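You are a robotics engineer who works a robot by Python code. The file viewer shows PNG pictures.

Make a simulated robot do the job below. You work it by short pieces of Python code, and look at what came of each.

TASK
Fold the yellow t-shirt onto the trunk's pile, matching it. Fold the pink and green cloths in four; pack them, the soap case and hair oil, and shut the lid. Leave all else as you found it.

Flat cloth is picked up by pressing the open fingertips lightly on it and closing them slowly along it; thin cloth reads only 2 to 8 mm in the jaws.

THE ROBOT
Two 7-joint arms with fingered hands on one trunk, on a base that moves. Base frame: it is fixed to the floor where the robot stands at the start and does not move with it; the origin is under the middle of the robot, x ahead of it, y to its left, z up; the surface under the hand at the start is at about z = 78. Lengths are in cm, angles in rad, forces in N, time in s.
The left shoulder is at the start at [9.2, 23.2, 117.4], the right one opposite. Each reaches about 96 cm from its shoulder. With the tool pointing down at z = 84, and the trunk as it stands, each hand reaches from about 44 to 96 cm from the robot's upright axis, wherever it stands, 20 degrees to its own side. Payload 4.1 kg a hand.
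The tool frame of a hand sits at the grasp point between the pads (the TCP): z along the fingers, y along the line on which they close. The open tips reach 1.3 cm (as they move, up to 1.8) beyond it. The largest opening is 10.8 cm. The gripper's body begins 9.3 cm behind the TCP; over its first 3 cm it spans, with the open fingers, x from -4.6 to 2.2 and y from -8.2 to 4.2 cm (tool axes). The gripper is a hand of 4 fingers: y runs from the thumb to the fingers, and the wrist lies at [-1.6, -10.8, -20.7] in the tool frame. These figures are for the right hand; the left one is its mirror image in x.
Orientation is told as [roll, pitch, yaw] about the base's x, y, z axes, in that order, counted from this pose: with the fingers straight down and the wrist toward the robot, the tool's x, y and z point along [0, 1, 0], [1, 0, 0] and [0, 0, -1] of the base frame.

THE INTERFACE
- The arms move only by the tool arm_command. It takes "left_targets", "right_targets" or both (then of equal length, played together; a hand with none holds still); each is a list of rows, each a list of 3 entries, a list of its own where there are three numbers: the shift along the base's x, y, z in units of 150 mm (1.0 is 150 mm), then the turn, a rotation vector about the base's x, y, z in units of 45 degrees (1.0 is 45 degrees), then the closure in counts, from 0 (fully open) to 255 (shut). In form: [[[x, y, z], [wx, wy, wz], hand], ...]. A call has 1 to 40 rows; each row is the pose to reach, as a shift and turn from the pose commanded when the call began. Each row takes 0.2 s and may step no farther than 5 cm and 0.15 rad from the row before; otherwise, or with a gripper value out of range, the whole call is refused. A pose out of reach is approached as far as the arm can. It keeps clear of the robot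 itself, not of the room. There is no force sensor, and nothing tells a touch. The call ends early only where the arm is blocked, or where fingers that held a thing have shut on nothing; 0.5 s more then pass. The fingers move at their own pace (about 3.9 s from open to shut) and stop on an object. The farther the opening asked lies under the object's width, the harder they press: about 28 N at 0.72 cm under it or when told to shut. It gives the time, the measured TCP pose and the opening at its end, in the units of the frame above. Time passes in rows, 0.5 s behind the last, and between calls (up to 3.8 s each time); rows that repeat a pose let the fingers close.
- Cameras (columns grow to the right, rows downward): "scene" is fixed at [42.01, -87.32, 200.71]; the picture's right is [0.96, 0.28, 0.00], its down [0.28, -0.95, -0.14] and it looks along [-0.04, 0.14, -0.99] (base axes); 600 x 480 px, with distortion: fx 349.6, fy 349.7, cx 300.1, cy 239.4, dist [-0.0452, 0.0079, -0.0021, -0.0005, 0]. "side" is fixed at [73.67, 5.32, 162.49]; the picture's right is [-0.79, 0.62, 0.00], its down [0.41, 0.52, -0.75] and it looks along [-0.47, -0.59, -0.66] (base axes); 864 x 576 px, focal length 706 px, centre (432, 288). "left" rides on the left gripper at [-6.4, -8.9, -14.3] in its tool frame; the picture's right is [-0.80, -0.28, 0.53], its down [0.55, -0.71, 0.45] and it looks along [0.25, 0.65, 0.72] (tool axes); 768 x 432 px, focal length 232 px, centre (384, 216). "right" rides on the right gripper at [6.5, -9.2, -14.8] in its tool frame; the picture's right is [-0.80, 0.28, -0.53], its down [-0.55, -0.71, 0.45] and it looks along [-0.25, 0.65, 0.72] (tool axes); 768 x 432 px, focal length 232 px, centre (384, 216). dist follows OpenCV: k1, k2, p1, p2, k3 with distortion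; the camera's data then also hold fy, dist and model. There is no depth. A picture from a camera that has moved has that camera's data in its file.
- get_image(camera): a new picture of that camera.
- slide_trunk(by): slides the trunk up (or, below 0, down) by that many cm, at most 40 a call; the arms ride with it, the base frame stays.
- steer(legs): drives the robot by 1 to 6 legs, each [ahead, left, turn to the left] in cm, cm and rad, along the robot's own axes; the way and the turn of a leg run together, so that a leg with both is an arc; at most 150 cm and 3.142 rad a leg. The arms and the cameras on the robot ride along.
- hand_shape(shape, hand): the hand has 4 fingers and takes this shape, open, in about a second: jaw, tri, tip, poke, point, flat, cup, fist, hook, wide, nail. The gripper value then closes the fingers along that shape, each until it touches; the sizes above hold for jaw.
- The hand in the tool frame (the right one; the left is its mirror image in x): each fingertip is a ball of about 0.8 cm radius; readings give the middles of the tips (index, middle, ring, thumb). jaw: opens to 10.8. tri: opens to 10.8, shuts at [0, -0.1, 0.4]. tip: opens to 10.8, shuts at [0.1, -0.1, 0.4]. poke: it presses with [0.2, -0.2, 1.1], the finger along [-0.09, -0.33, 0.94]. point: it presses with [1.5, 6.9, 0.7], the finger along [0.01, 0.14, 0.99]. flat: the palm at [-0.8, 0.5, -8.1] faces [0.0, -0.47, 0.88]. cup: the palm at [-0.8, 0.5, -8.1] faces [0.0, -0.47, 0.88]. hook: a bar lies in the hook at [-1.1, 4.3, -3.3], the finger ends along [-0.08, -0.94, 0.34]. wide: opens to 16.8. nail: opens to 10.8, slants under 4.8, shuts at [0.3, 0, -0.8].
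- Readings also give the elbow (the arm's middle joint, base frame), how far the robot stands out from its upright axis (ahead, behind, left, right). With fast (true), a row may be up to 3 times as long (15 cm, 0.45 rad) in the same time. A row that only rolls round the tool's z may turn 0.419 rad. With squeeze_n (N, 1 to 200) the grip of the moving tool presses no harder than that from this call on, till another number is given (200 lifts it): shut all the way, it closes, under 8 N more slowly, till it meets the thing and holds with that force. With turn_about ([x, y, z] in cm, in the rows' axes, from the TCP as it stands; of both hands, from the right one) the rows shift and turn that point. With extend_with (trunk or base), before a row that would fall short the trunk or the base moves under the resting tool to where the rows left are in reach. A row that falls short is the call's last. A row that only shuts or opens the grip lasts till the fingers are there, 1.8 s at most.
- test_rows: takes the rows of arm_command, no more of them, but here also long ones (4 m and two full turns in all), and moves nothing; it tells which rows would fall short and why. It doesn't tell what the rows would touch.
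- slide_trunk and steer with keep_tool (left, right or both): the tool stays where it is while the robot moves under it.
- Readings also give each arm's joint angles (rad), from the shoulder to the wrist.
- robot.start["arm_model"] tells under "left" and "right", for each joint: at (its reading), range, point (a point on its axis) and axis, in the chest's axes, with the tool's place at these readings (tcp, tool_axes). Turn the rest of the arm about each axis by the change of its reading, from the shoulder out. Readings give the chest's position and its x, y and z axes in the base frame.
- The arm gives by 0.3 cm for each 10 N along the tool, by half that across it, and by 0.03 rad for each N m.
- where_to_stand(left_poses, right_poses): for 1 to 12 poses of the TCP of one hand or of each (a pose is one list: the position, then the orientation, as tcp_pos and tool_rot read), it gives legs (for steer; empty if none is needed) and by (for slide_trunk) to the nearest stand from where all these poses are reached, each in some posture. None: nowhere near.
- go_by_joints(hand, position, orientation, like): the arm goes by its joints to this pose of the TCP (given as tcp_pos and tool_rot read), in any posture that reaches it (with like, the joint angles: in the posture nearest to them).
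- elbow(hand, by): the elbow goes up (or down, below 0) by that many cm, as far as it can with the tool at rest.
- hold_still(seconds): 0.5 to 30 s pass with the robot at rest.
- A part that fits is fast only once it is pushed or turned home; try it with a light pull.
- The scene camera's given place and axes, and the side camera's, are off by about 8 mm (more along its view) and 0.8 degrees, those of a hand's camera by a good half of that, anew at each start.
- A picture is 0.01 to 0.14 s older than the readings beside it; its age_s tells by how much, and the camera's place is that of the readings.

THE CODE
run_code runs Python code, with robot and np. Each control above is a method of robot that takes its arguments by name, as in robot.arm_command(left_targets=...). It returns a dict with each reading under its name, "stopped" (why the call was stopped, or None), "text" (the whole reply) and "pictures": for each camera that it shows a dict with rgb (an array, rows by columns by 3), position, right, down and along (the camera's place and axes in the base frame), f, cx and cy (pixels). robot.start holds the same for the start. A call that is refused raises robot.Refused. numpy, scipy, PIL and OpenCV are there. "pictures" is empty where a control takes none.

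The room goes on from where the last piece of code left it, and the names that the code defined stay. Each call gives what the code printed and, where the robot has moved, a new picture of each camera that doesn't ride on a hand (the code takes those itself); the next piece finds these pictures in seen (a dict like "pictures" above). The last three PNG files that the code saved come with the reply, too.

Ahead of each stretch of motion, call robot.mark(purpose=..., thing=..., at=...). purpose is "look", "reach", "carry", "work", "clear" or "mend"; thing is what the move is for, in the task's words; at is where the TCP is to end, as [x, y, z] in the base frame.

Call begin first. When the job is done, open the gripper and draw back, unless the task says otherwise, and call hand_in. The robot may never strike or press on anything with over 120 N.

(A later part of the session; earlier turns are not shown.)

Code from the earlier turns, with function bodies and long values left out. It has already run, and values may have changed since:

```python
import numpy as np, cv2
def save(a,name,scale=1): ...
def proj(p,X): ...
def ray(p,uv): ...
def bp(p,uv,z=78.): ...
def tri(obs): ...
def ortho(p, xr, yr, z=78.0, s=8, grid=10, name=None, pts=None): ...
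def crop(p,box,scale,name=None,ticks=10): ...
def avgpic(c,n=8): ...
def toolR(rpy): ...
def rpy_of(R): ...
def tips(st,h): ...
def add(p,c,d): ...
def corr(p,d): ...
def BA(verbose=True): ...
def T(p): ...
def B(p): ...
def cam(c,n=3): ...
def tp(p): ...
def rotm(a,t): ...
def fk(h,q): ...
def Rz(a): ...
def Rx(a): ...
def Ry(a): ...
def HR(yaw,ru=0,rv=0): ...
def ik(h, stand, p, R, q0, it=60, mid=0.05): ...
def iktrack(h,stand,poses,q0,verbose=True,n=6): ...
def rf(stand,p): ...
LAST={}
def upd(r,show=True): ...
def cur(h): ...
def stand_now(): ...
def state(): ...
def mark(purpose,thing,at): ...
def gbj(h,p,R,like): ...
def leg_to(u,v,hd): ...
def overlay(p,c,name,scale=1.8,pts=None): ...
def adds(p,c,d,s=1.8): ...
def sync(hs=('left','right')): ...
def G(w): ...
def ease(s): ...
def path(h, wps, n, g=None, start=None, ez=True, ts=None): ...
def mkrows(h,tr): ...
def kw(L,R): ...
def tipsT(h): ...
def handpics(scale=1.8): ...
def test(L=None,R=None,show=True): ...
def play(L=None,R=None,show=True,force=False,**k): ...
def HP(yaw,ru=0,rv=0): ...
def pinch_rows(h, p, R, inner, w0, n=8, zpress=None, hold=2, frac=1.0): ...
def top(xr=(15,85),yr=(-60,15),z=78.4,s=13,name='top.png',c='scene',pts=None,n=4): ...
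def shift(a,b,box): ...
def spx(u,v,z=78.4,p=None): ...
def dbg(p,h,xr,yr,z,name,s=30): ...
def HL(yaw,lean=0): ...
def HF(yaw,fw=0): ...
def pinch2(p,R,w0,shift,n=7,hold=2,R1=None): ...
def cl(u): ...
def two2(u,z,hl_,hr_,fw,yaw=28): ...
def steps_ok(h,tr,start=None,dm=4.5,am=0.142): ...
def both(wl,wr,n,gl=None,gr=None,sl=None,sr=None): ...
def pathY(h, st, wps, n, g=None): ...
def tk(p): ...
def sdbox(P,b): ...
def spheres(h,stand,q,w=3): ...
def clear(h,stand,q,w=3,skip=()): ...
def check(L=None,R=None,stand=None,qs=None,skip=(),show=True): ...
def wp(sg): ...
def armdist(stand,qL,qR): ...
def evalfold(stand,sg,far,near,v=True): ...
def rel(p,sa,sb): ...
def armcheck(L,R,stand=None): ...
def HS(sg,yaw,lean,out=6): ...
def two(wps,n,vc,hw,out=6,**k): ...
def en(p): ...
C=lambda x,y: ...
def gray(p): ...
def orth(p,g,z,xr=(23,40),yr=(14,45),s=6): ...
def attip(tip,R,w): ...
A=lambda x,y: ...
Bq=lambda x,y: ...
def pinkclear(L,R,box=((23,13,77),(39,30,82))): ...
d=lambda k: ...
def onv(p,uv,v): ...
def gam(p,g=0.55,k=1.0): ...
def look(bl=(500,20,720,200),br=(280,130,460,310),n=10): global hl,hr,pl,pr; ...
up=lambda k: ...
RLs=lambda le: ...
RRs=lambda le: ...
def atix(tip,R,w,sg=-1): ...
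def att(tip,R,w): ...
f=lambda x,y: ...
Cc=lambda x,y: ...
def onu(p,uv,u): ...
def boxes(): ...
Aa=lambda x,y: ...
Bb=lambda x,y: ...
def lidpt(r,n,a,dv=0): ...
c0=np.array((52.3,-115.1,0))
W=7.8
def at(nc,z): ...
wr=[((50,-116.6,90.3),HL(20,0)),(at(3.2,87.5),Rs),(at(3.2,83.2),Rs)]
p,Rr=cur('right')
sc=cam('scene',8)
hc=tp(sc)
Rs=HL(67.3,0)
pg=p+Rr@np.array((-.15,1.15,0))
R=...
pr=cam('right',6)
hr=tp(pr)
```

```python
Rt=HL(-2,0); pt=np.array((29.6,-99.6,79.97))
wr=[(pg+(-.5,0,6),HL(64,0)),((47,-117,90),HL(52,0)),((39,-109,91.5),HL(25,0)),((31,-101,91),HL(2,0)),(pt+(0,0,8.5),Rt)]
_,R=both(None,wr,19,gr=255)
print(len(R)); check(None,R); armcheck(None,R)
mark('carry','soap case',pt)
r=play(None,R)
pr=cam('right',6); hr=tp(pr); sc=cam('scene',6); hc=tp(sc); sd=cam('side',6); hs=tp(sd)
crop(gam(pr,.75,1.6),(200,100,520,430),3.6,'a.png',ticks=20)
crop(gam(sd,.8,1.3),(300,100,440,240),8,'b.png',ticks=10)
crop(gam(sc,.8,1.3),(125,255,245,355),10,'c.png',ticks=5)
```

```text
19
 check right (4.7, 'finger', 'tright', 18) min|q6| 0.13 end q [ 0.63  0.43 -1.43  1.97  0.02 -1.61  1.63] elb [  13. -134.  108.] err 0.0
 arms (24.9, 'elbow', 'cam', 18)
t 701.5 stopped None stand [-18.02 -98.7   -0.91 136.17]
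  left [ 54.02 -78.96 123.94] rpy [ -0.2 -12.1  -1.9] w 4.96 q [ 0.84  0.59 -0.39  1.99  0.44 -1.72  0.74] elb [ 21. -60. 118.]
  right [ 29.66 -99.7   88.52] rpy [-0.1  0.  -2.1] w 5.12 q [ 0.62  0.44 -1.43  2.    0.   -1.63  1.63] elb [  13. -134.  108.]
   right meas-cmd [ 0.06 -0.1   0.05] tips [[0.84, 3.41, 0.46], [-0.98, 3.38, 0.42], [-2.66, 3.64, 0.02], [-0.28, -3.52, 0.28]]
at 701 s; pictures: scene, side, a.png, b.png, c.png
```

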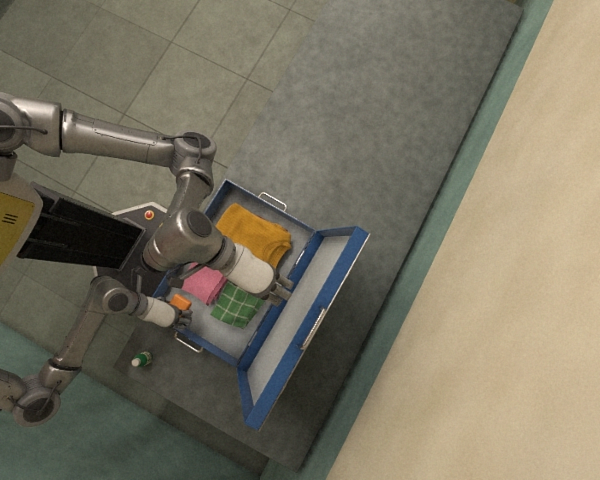

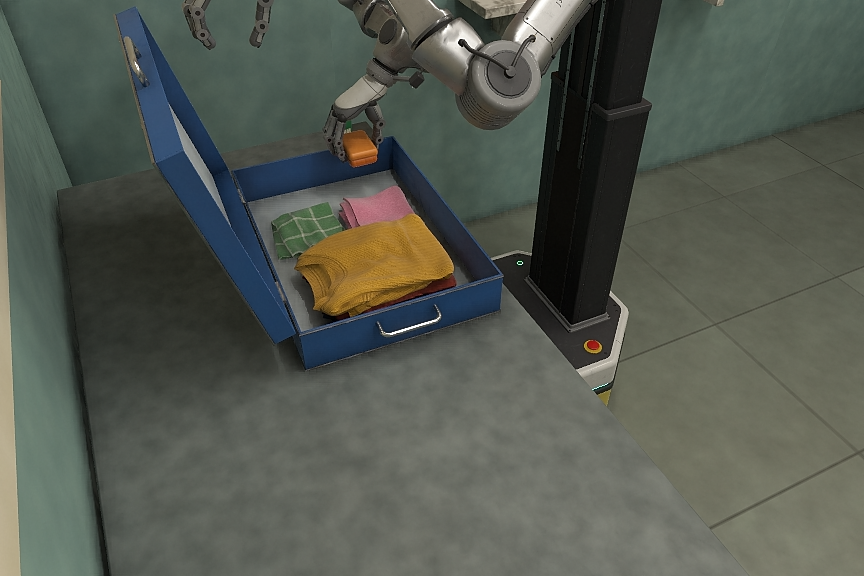

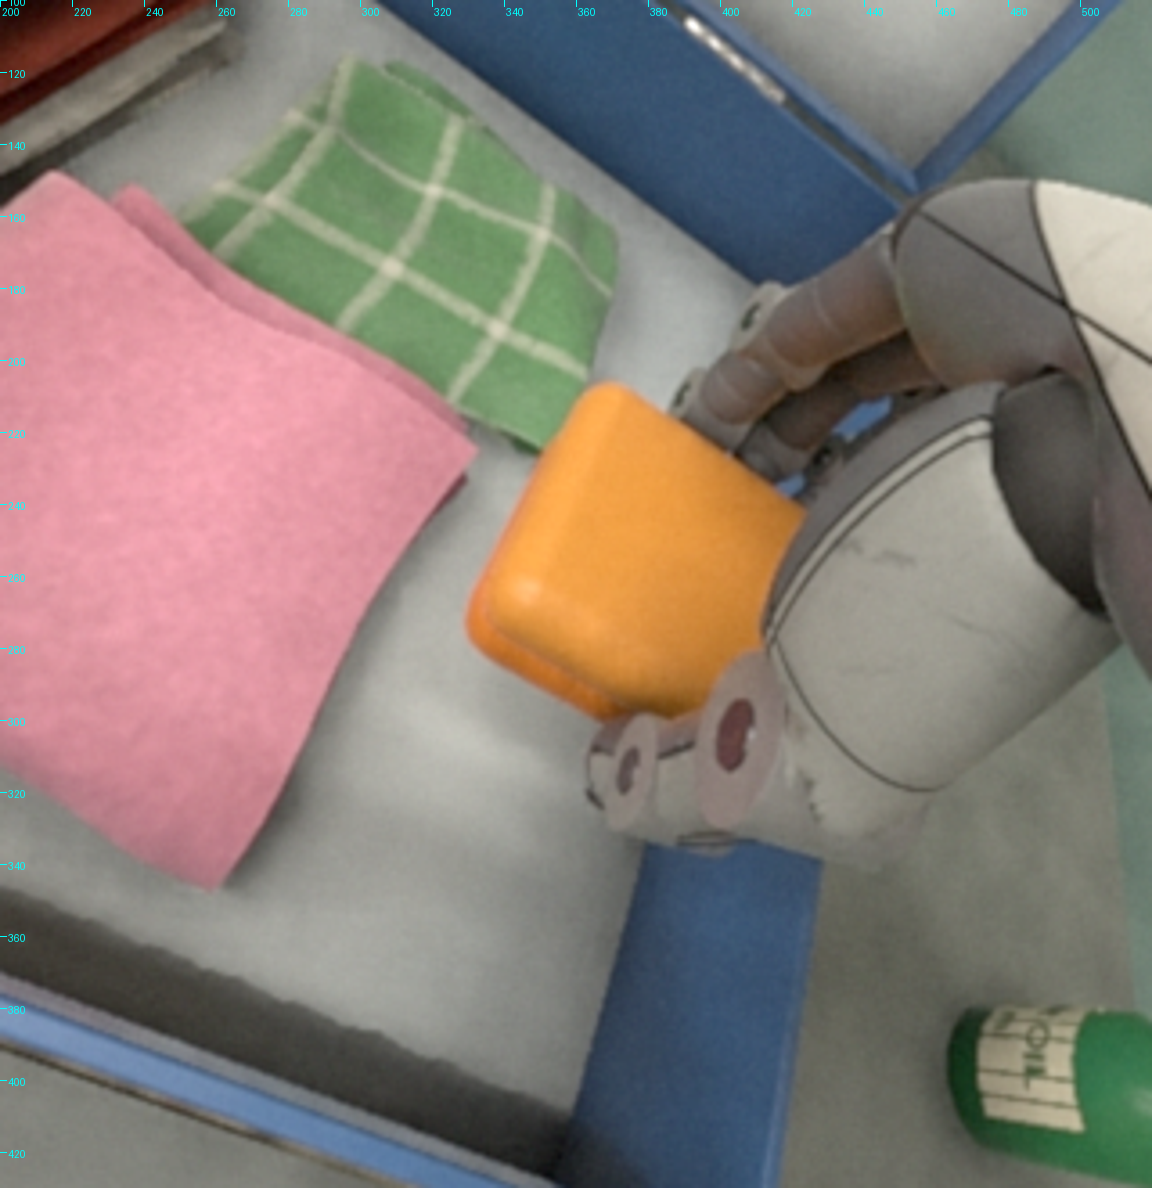

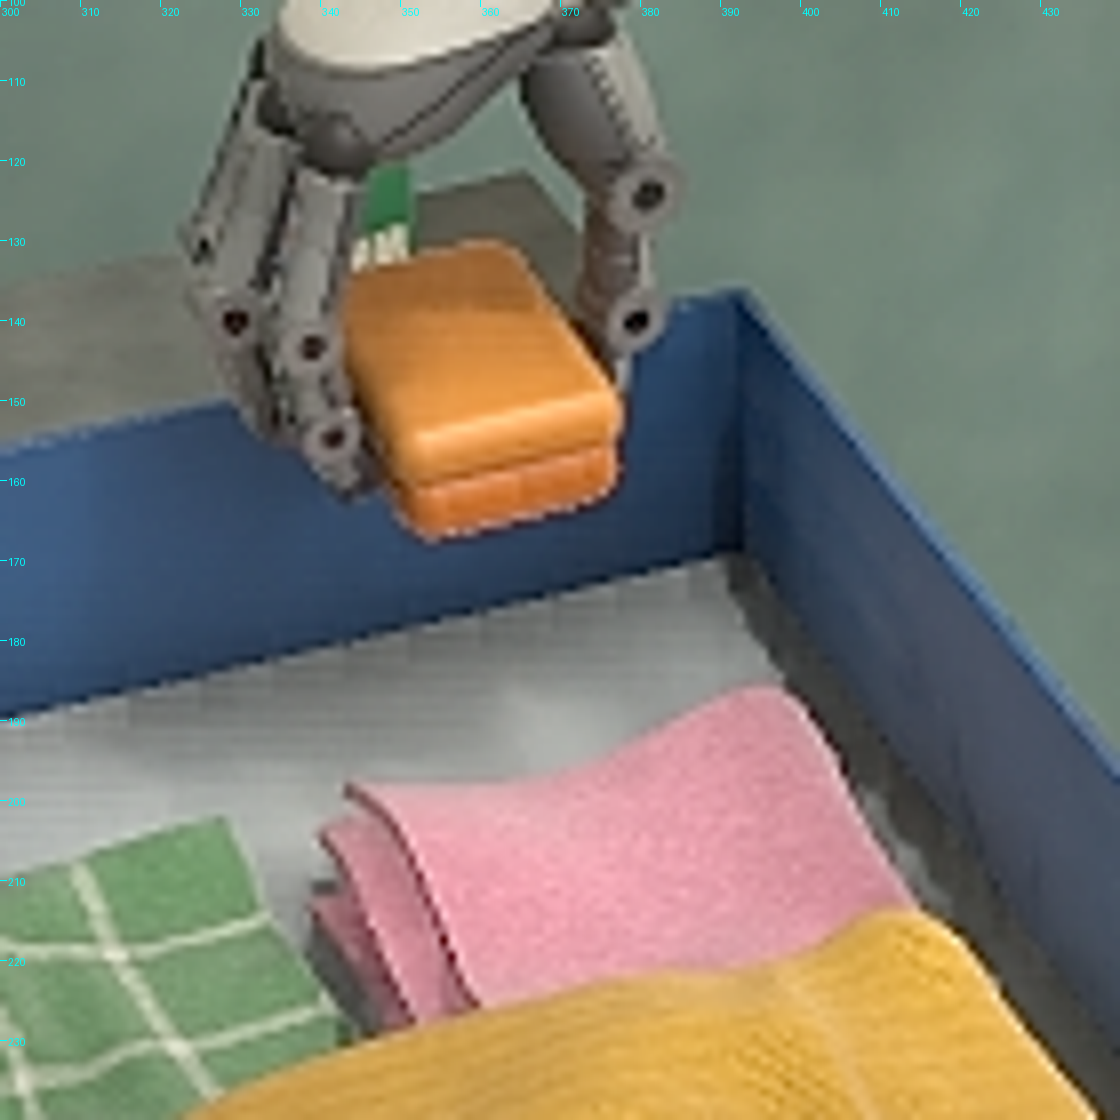

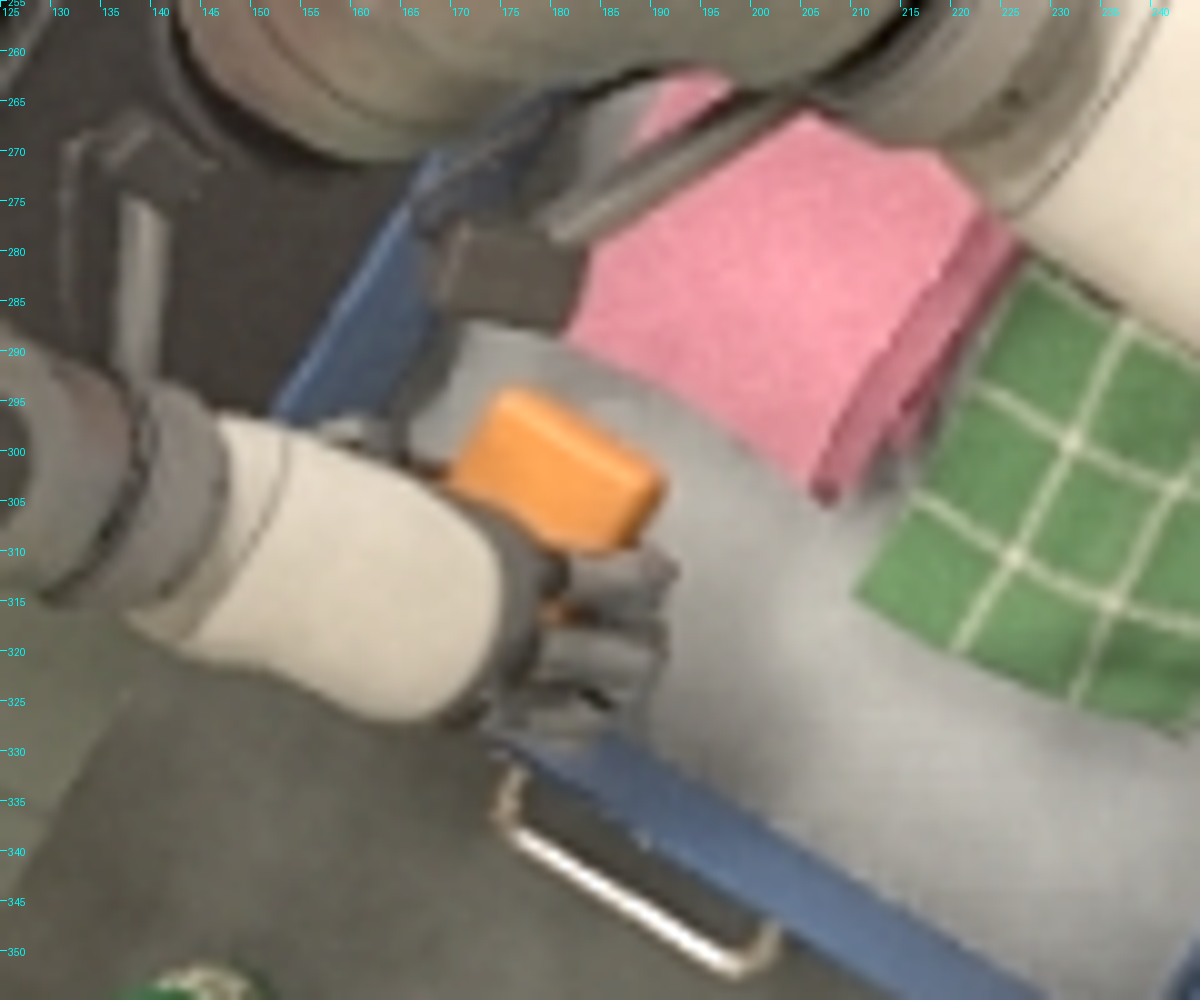

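```python
print('case left near top',tri([(hr,(341,264)),(hs,(376,149.8)),(hc,(175.5,294.7))]))
print('case left far top',tri([(hr,(368,208)),(hs,(351,154.5)),(hc,(190.3,303))]))
print('case left end',[bp(hr,uv,88.9).round(2) for uv in[(357,216),(335,260)]],[bp(hr,uv,87.4).round(2) for uv in[(350,228),(331,266)]])
print('case right end (side cam)',[bp(hs,uv,89.9).round(2) for uv in[(346,133),(361,130)]])
print('wall floor line',[bp(hr,uv,78.4).round(2) for uv in[(379,335),(358,410)]],'rim inner',[bp(hr,uv,86.3).round(2) for uv in[(424,340),(412,420)]],'rim outer',[bp(hr,uv,86.3).round(2) for uv in[(428,340),(416,420)]])
print('pink edge',[bp(hr,uv,z).round(2) for uv,z in[((332,225),81.2),((303,266),80.3),((277,318),80.6),((260,346),80.7)]])
print('front wall rim',[bp(hr,uv,86.3).round(2) for uv in[(210,377),(340,425)]])
print('cap top etc', bp(hr,(467,395),78))
```

```text
case left near top (array([ 27.34, -96.02,  90.16]), [0.06564094189471542, 0.10079721942302276, 0.07288825735421903])
case left far top (array([ 32.61, -96.17,  90.17]), [0.1636547737447252, 0.1868021967557163, 0.16155927779355422])
case left end [array([ 32.18, -95.94,  88.9 ]), array([ 27.98, -95.79,  88.9 ])] [array([ 31.9 , -96.16,  87.4 ]), array([ 28.16, -96.04,  87.4 ])]
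case right end (side cam) [array([  30.36, -105.52,   89.9 ]), array([  27.09, -105.35,   89.9 ])]
wall floor line [array([  27.8 , -106.15,   78.4 ]), array([  21.13, -105.91,   78.4 ])] rim inner [array([  26.73, -106.12,   86.3 ]), array([  21.49, -105.97,   86.3 ])] rim outer [array([  26.88, -106.54,   86.3 ]), array([  21.56, -106.31,   86.3 ])]
pink edge [array([ 35.34, -95.54,  81.2 ]), array([ 30.08, -95.01,  80.3 ]), array([ 25.  , -95.16,  80.6 ]), array([ 22.78, -95.03,  80.7 ])]
front wall rim [array([ 20.36, -92.98,  86.3 ]), array([  20.13, -100.76,   86.3 ])]
cap top etc [  25.92 -120.42   78.  ]
at 701 s; pictures: none, as the robot has not moved
```

```python
pt=np.array((29.6,-99.55,79.97))
R=[(pt+(0,0,dz),Rt,255) for dz in(7.4,5.8,4.2,2.8,1.6,.8,.3,.05,0)]
mark('carry','soap case',pt); check(None,R)
r=play(None,R)
pr=cam('right',6); hr=tp(pr); sd=cam('side',6); hs=tp(sd)
crop(gam(pr,.75,1.6),(240,130,500,400),4.2,'a.png',ticks=20)
crop(gam(sd,.8,1.3),(300,100,440,240),8,'b.png',ticks=10)
```

```text
check right (2.0, 'finger', 'tright', 3) min|q6| 1.41 end q [ 0.56  0.39 -1.49  1.73 -0.08 -1.41  1.68] elb [  10. -133.  106.] err 0.0
t 703.8 stopped None stand [-18.02 -98.7   -0.91 136.17]
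  left [ 54.03 -78.95 123.94] rpy [ -0.2 -12.1  -1.9] w 4.96 q [ 0.84  0.59 -0.39  1.99  0.44 -1.72  0.74] elb [ 21. -60. 118.]
  right [ 29.68 -99.67  79.97] rpy [-0.1  0.  -2.1] w 5.12 q [ 0.56  0.4  -1.51  1.76 -0.09 -1.43  1.7 ] elb [  11. -133.  106.]
   right meas-cmd [ 0.08 -0.12 -0.  ] tips [[0.84, 3.41, 0.46], [-0.98, 3.38, 0.42], [-2.66, 3.64, 0.02], [-0.28, -3.52, 0.28]]
at 704 s; pictures: scene, side, a.png, b.png
```

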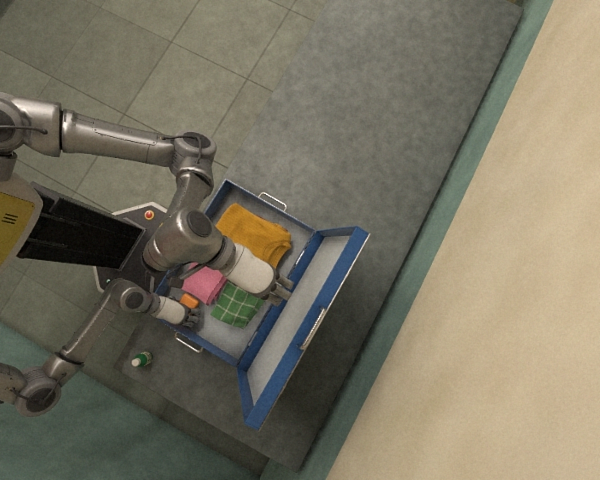

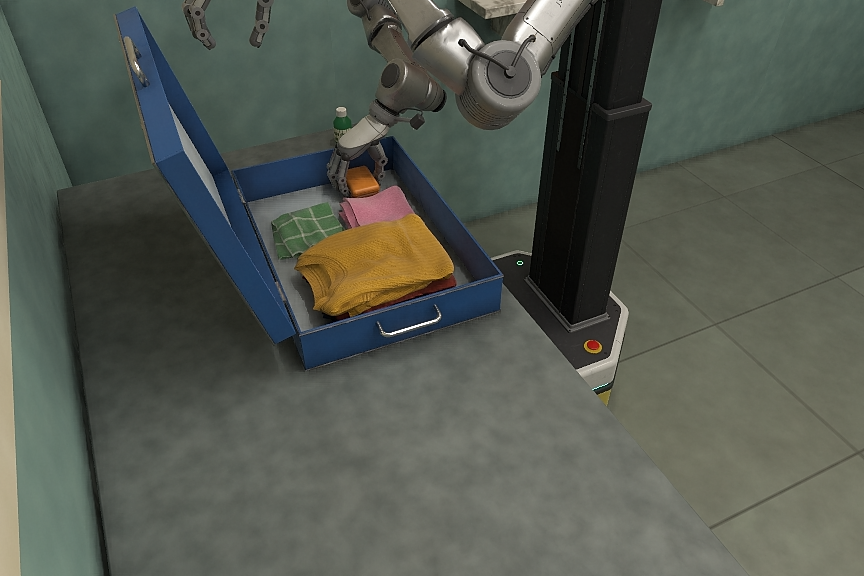

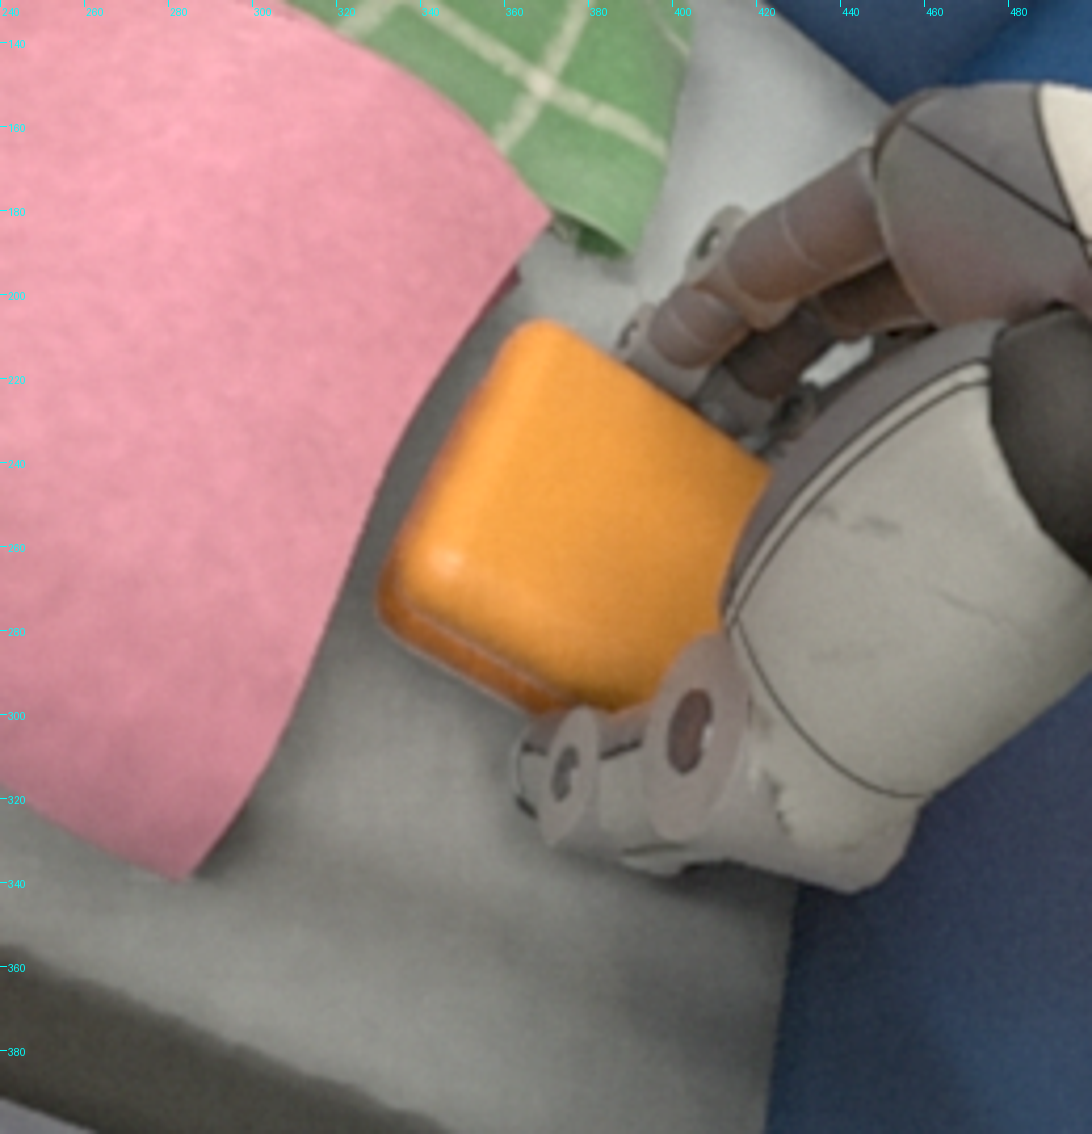

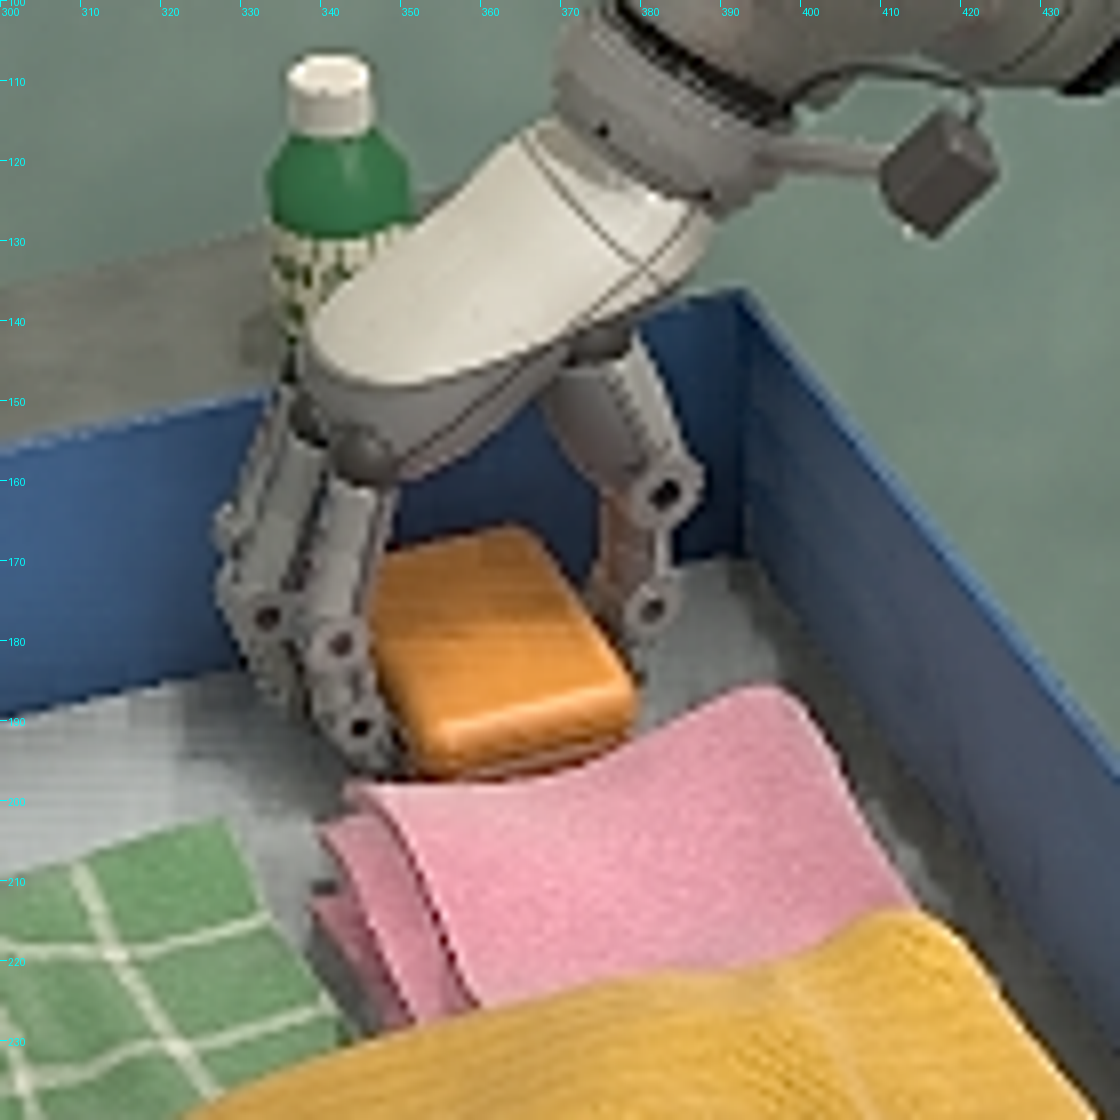

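```python
mark('clear','soap case',pt+(0,0,10))
r=play(None,[(pt+(0,0,-.08),Rt,G(7.5))]*5,show=False); print(LAST['right_width'])
Rb=HL(14,0); cb=np.array((25.85,-121.3,82.7)); pb=cb-Rb@np.array((.05,-.15,0))
wr=[(pt+(0,0,4),Rt),(pt+(-.2,-1,10.5),HL(0,0)),((27.5,-111,92),HL(8,0)),(pb+(0,0,8),Rb),(pb+(0,0,5),Rb)]
_,R=both(None,wr,15,gr=G(7.5))
print(len(R)); check(None,R)
mark('reach','hair oil',pb)
r=play(None,R)
pr=cam('right',6); hr=tp(pr); sd=cam('side',6); hs=tp(sd)
crop(gam(pr,.75,1.6),(280,170,480,380),5,'a.png',ticks=20)
crop(gam(sd,.8,1.3),(280,70,440,240),7,'b.png',ticks=10)
```

```text
7.56
15
 check right (1.3, 'thumb', 'front', 0) min|q6| 1.00 end q [ 0.44  1.08 -1.39  2.2  -0.06 -1.    1.42] elb [   2. -155.  119.] err 0.0
t 710.0 stopped None stand [-18.02 -98.7   -0.91 136.18]
  left [ 54.02 -79.1  123.96] rpy [ -0.2 -12.1  -1.9] w 4.96 q [ 0.84  0.59 -0.39  1.98  0.44 -1.72  0.74] elb [ 21. -60. 118.]
  right [  26.03 -121.4    87.7 ] rpy [ 0.1 -0.2 13.8] w 7.56 q [ 0.44  1.1  -1.42  2.22 -0.1  -1.    1.46] elb [   3. -155.  119.]
   right meas-cmd [ 0.02 -0.09 -0.  ] tips [[0.82, 4.51, 0.47], [-0.95, 4.44, 0.42], [-2.72, 4.6, 0.04], [-0.5, -4.45, 0.32]]
at 710 s; pictures: scene, side, a.png, b.png
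```

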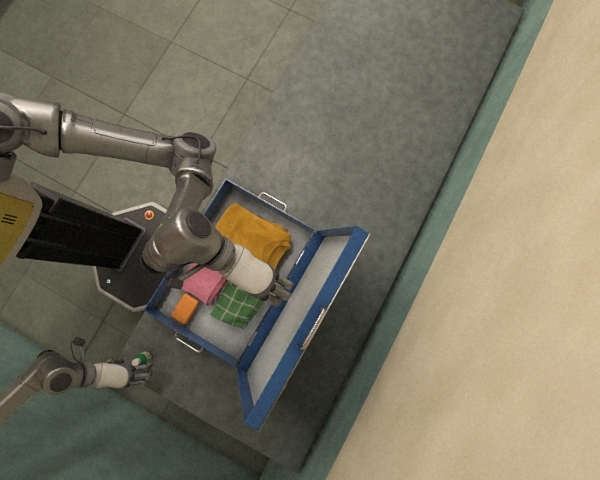

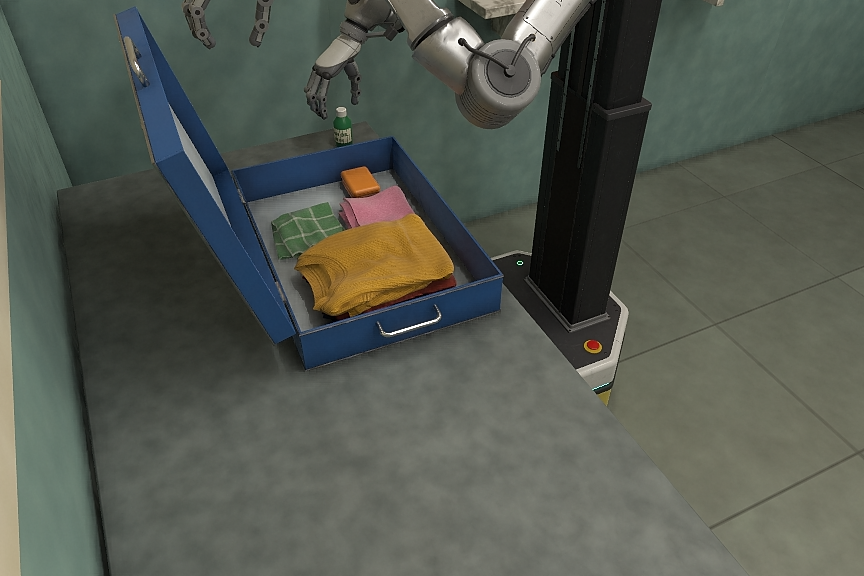

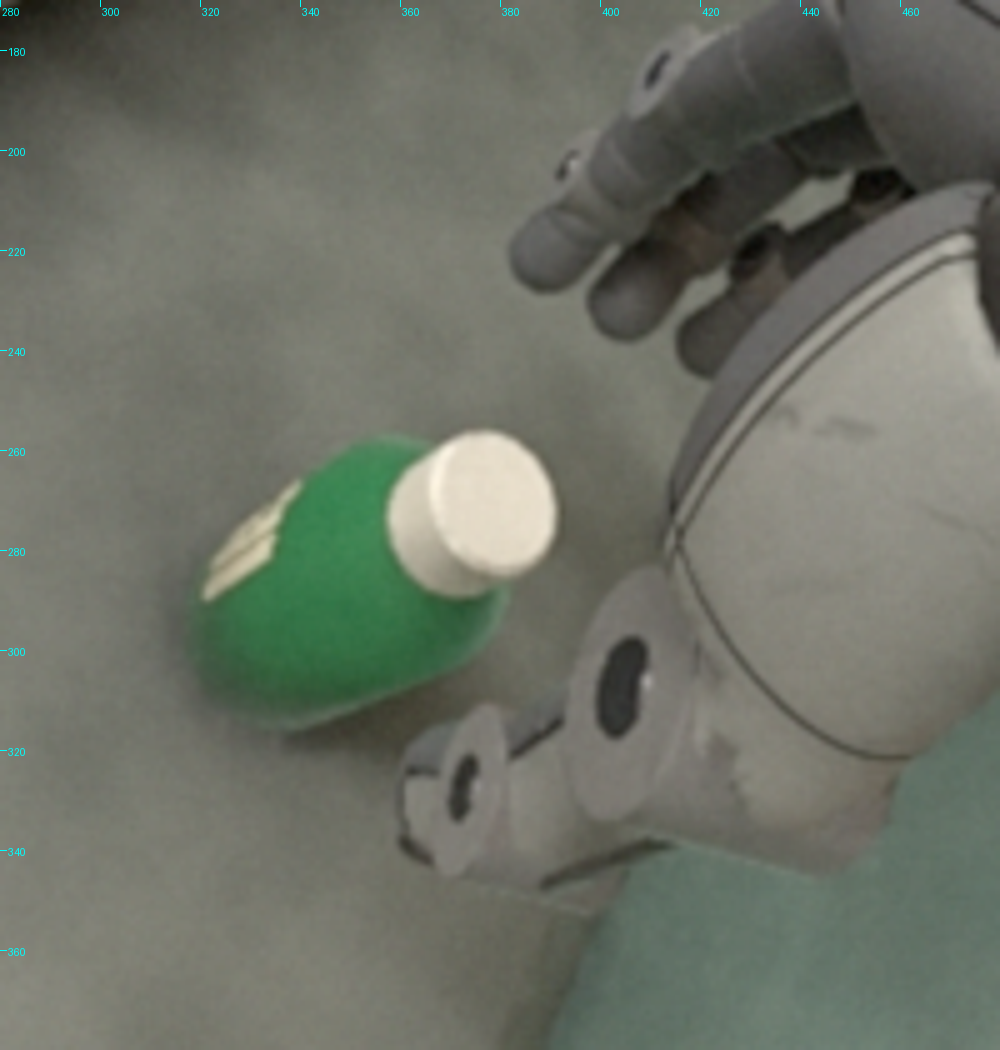

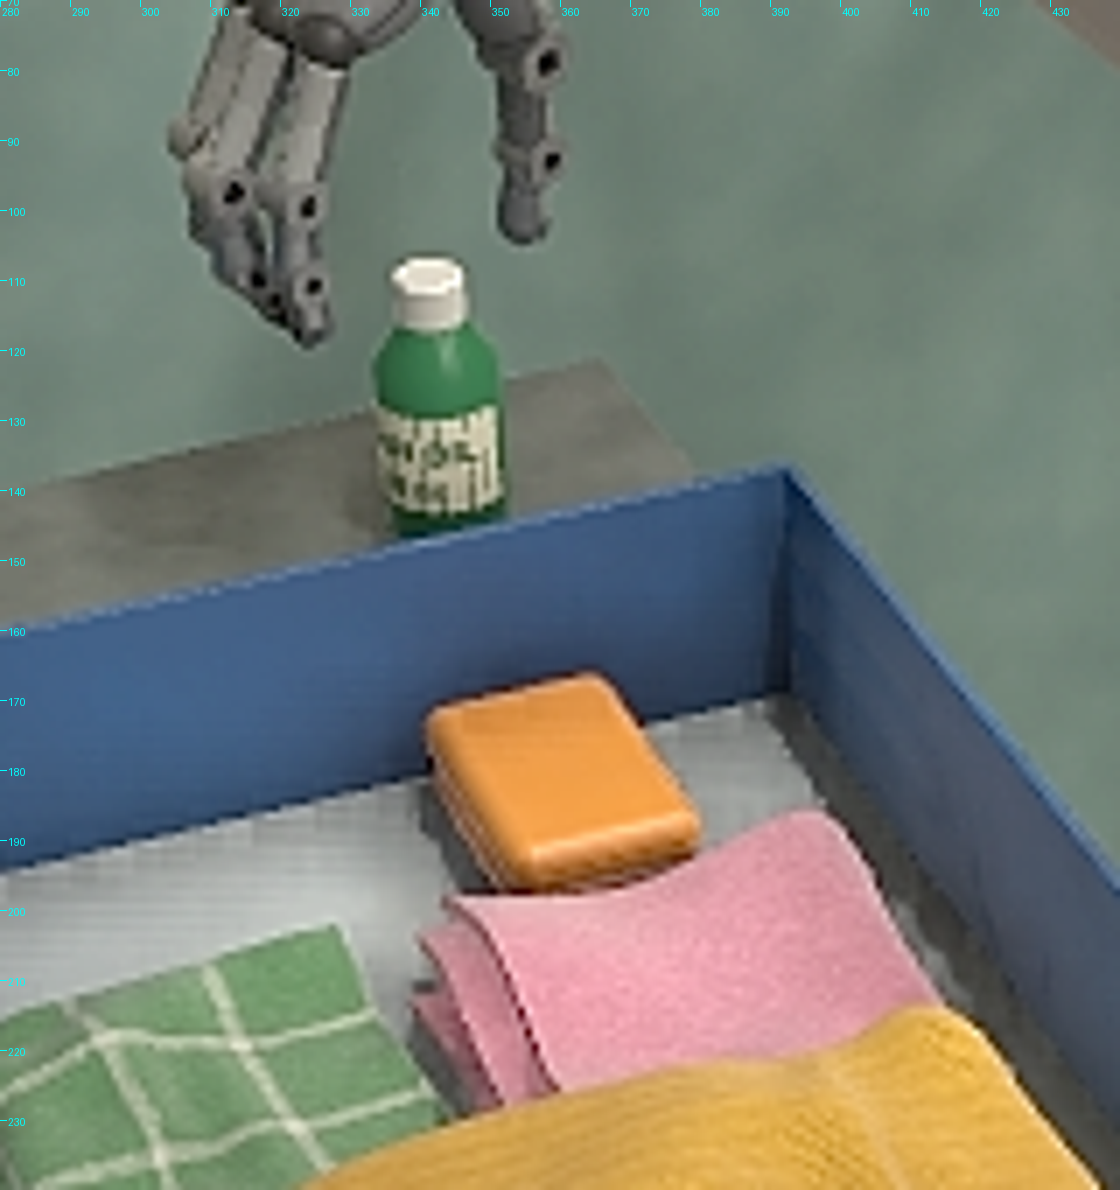

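```python
p,Rr=cur('right'); X=bp(hr,(378.5,270.7),87.0); print(X,Rr.T@(X-p))
pb=X-Rb@np.array((.0,-.05,0))+np.array((-.02,.09,0)); pb[2]=82.4
assert np.linalg.norm((pb-p)[:2])<.8
R=[(pb+(0,0,dz),Rb,G(w)) for dz,w in[(4.2,7.2),(2.8,6.8),(1.5,6.4),(.5,6.1),(0,6.0)]]
mark('reach','hair oil',pb)
r=play(None,R,show=False); print(cur('right')[0]-pb,LAST['right_width'])
r=play(None,[(pb,Rb,255)],squeeze_n=14)
mark('carry','hair oil',pb+(0,0,2.2))
r=play(None,[(pb+(0,0,dz),Rb,255) for dz in(.4,1.2,2.2)])
pr=cam('right',6); hr=tp(pr); sd=cam('side',6); hs=tp(sd)
crop(gam(pr,.75,1.6),(300,170,480,360),5.5,'a.png',ticks=20)
crop(gam(sd,.8,1.3),(290,70,400,170),9,'b.png',ticks=10)
```

```text
[  25.83 -121.34   87.  ] [ 0.1  -0.18  0.7 ]
[ 0.05 -0.03  0.02] 5.98
t 713.4 stopped None stand [-18.02 -98.7   -0.91 136.22]
  left [ 54.02 -79.09 123.96] rpy [ -0.2 -12.1  -1.9] w 4.96 q [ 0.84  0.59 -0.39  1.98  0.44 -1.72  0.74] elb [ 21. -60. 118.]
  right [  25.92 -121.29   82.44] rpy [ 0.1 -0.2 13.9] w 3.36 q [ 0.39  1.02 -1.42  2.06 -0.18 -0.92  1.49] elb [   2. -153.  116.]
   right meas-cmd [ 0.07 -0.05  0.04] tips [[0.87, 2.5, 0.47], [-0.89, 2.38, 0.41], [-2.71, 1.79, 0.01], [-0.22, -2.67, 0.28]]
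t 714.5 stopped None stand [-18.02 -98.7   -0.91 136.21]
  left [ 54.02 -79.09 123.96] rpy [ -0.2 -12.1  -1.9] w 4.96 q [ 0.84  0.59 -0.39  1.98  0.44 -1.72  0.74] elb [ 21. -60. 118.]
  right [  25.83 -121.28   84.63] rpy [ 0.1 -0.2 13.9] w 3.38 q [ 0.4   1.06 -1.42  2.13 -0.15 -0.96  1.47] elb [   2. -154.  117.]
   right meas-cmd [-0.03 -0.04  0.03] tips [[0.87, 2.5, 0.47], [-0.95, 2.2, 0.37], [-2.71, 1.79, 0.01], [-0.22, -2.67, 0.28]]
at 714 s; pictures: scene, side, a.png, b.png
```

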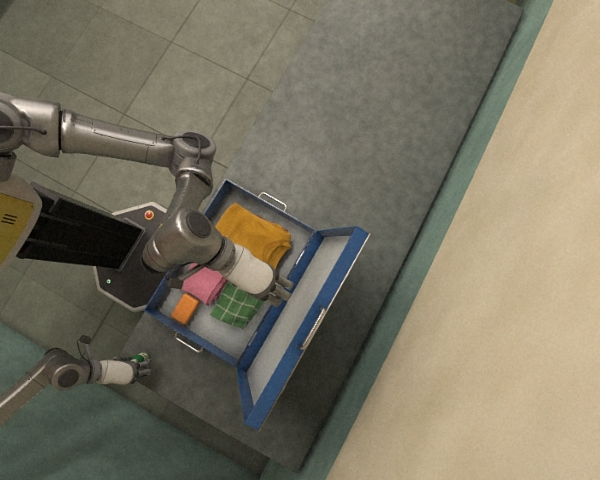

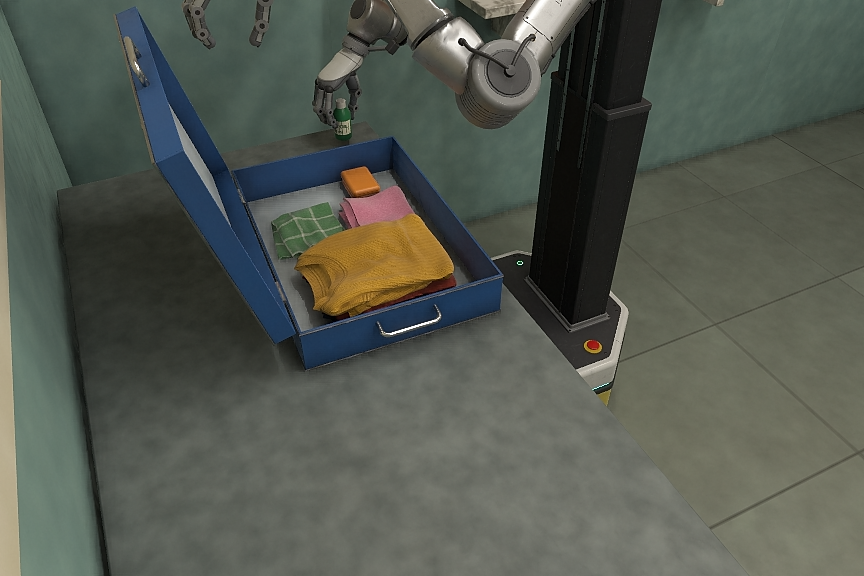

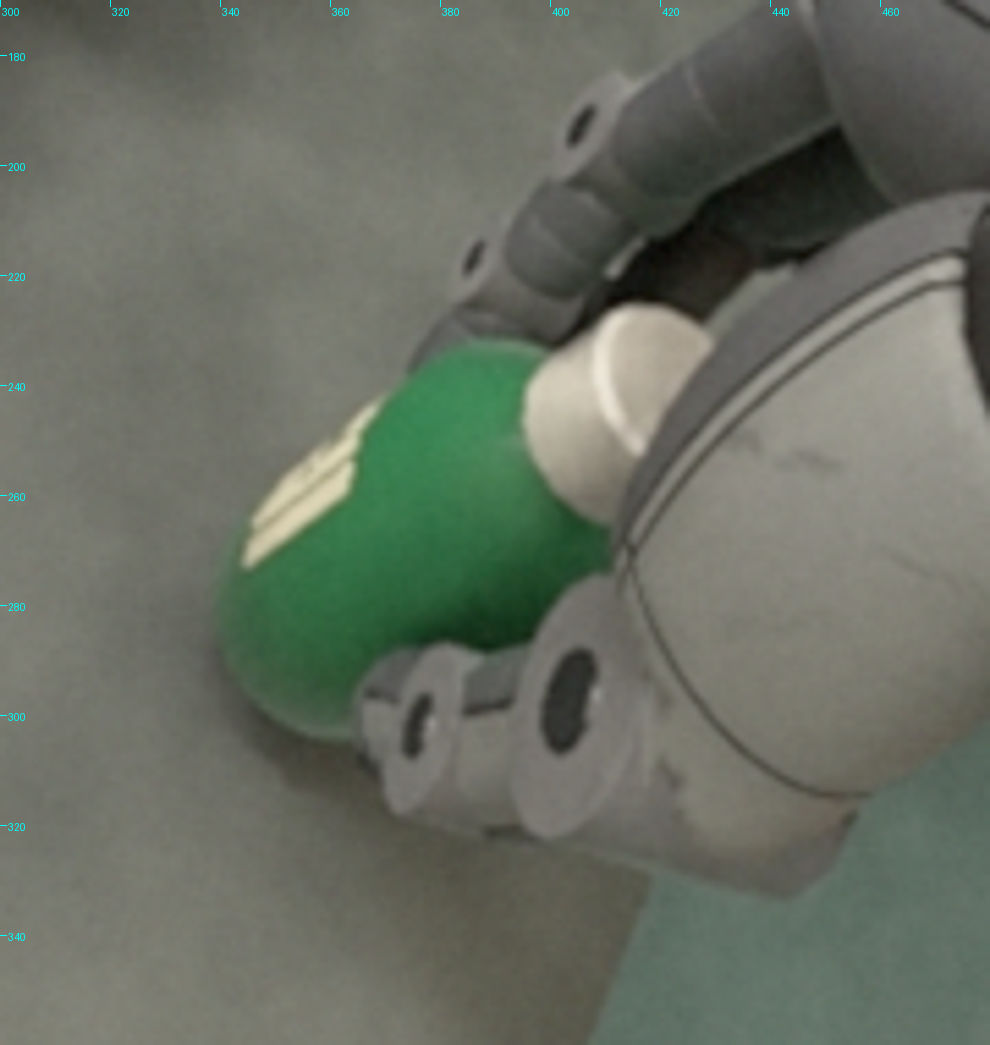

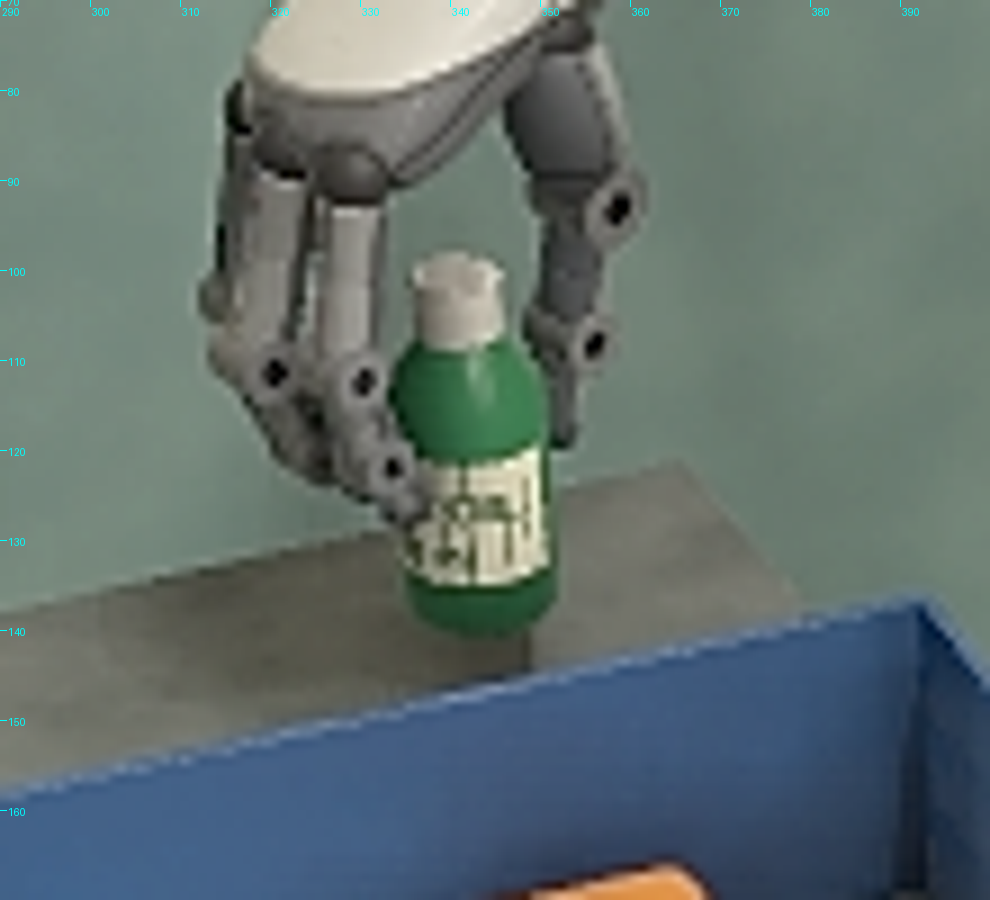

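```python
po=np.array((43.2,-101.9,82.82))
wr=[(pb+(.5,.5,7),Rb),((30,-116.5,93.5),Rb),((37,-108.5,94.5),Rb),(po+(-.8,-.8,10),Rb),(po+(0,0,6),Rb),(po+(0,0,2.4),Rb)]
_,R=both(None,wr,17,gr=255)
R+=[(po+(0,0,dz),Rb,255) for dz in(1.4,.7,.25,0)]
print(len(R)); check(None,R); armcheck(None,R)
mark('carry','hair oil',po)
r=play(None,R)
pr=cam('right',6); hr=tp(pr); sd=cam('side',6); hs=tp(sd)
crop(gam(pr,.75,1.6),(260,150,500,400),4.2,'a.png',ticks=20)
crop(gam(sd,.8,1.3),(230,110,370,240),8,'b.png',ticks=10)
```

```text
21
 check right (0.8, 'finger', 'tright', 18) min|q6| 0.97 end q [ 0.78  0.48 -1.43  1.55  0.2  -1.    1.36] elb [  17. -135.  112.] err 0.0
 arms (24.8, 'wrist', 'wrist', 11)
t 719.9 stopped None stand [-18.02 -98.7   -0.91 136.14]
  left [ 54.01 -78.97 123.95] rpy [ -0.2 -12.1  -1.9] w 4.96 q [ 0.84  0.59 -0.39  1.99  0.45 -1.72  0.74] elb [ 21. -60. 118.]
  right [  43.19 -101.97   82.83] rpy [ 0.1 -0.2 13.8] w 3.32 q [ 0.78  0.5  -1.44  1.59  0.18 -1.02  1.39] elb [  18. -135.  112.]
   right meas-cmd [-0.01 -0.07  0.01] tips [[0.88, 2.31, 0.37], [-0.88, 2.33, 0.41], [-2.71, 1.79, 0.01], [-0.22, -2.67, 0.28]]
at 720 s; pictures: scene, side, a.png, b.png
```

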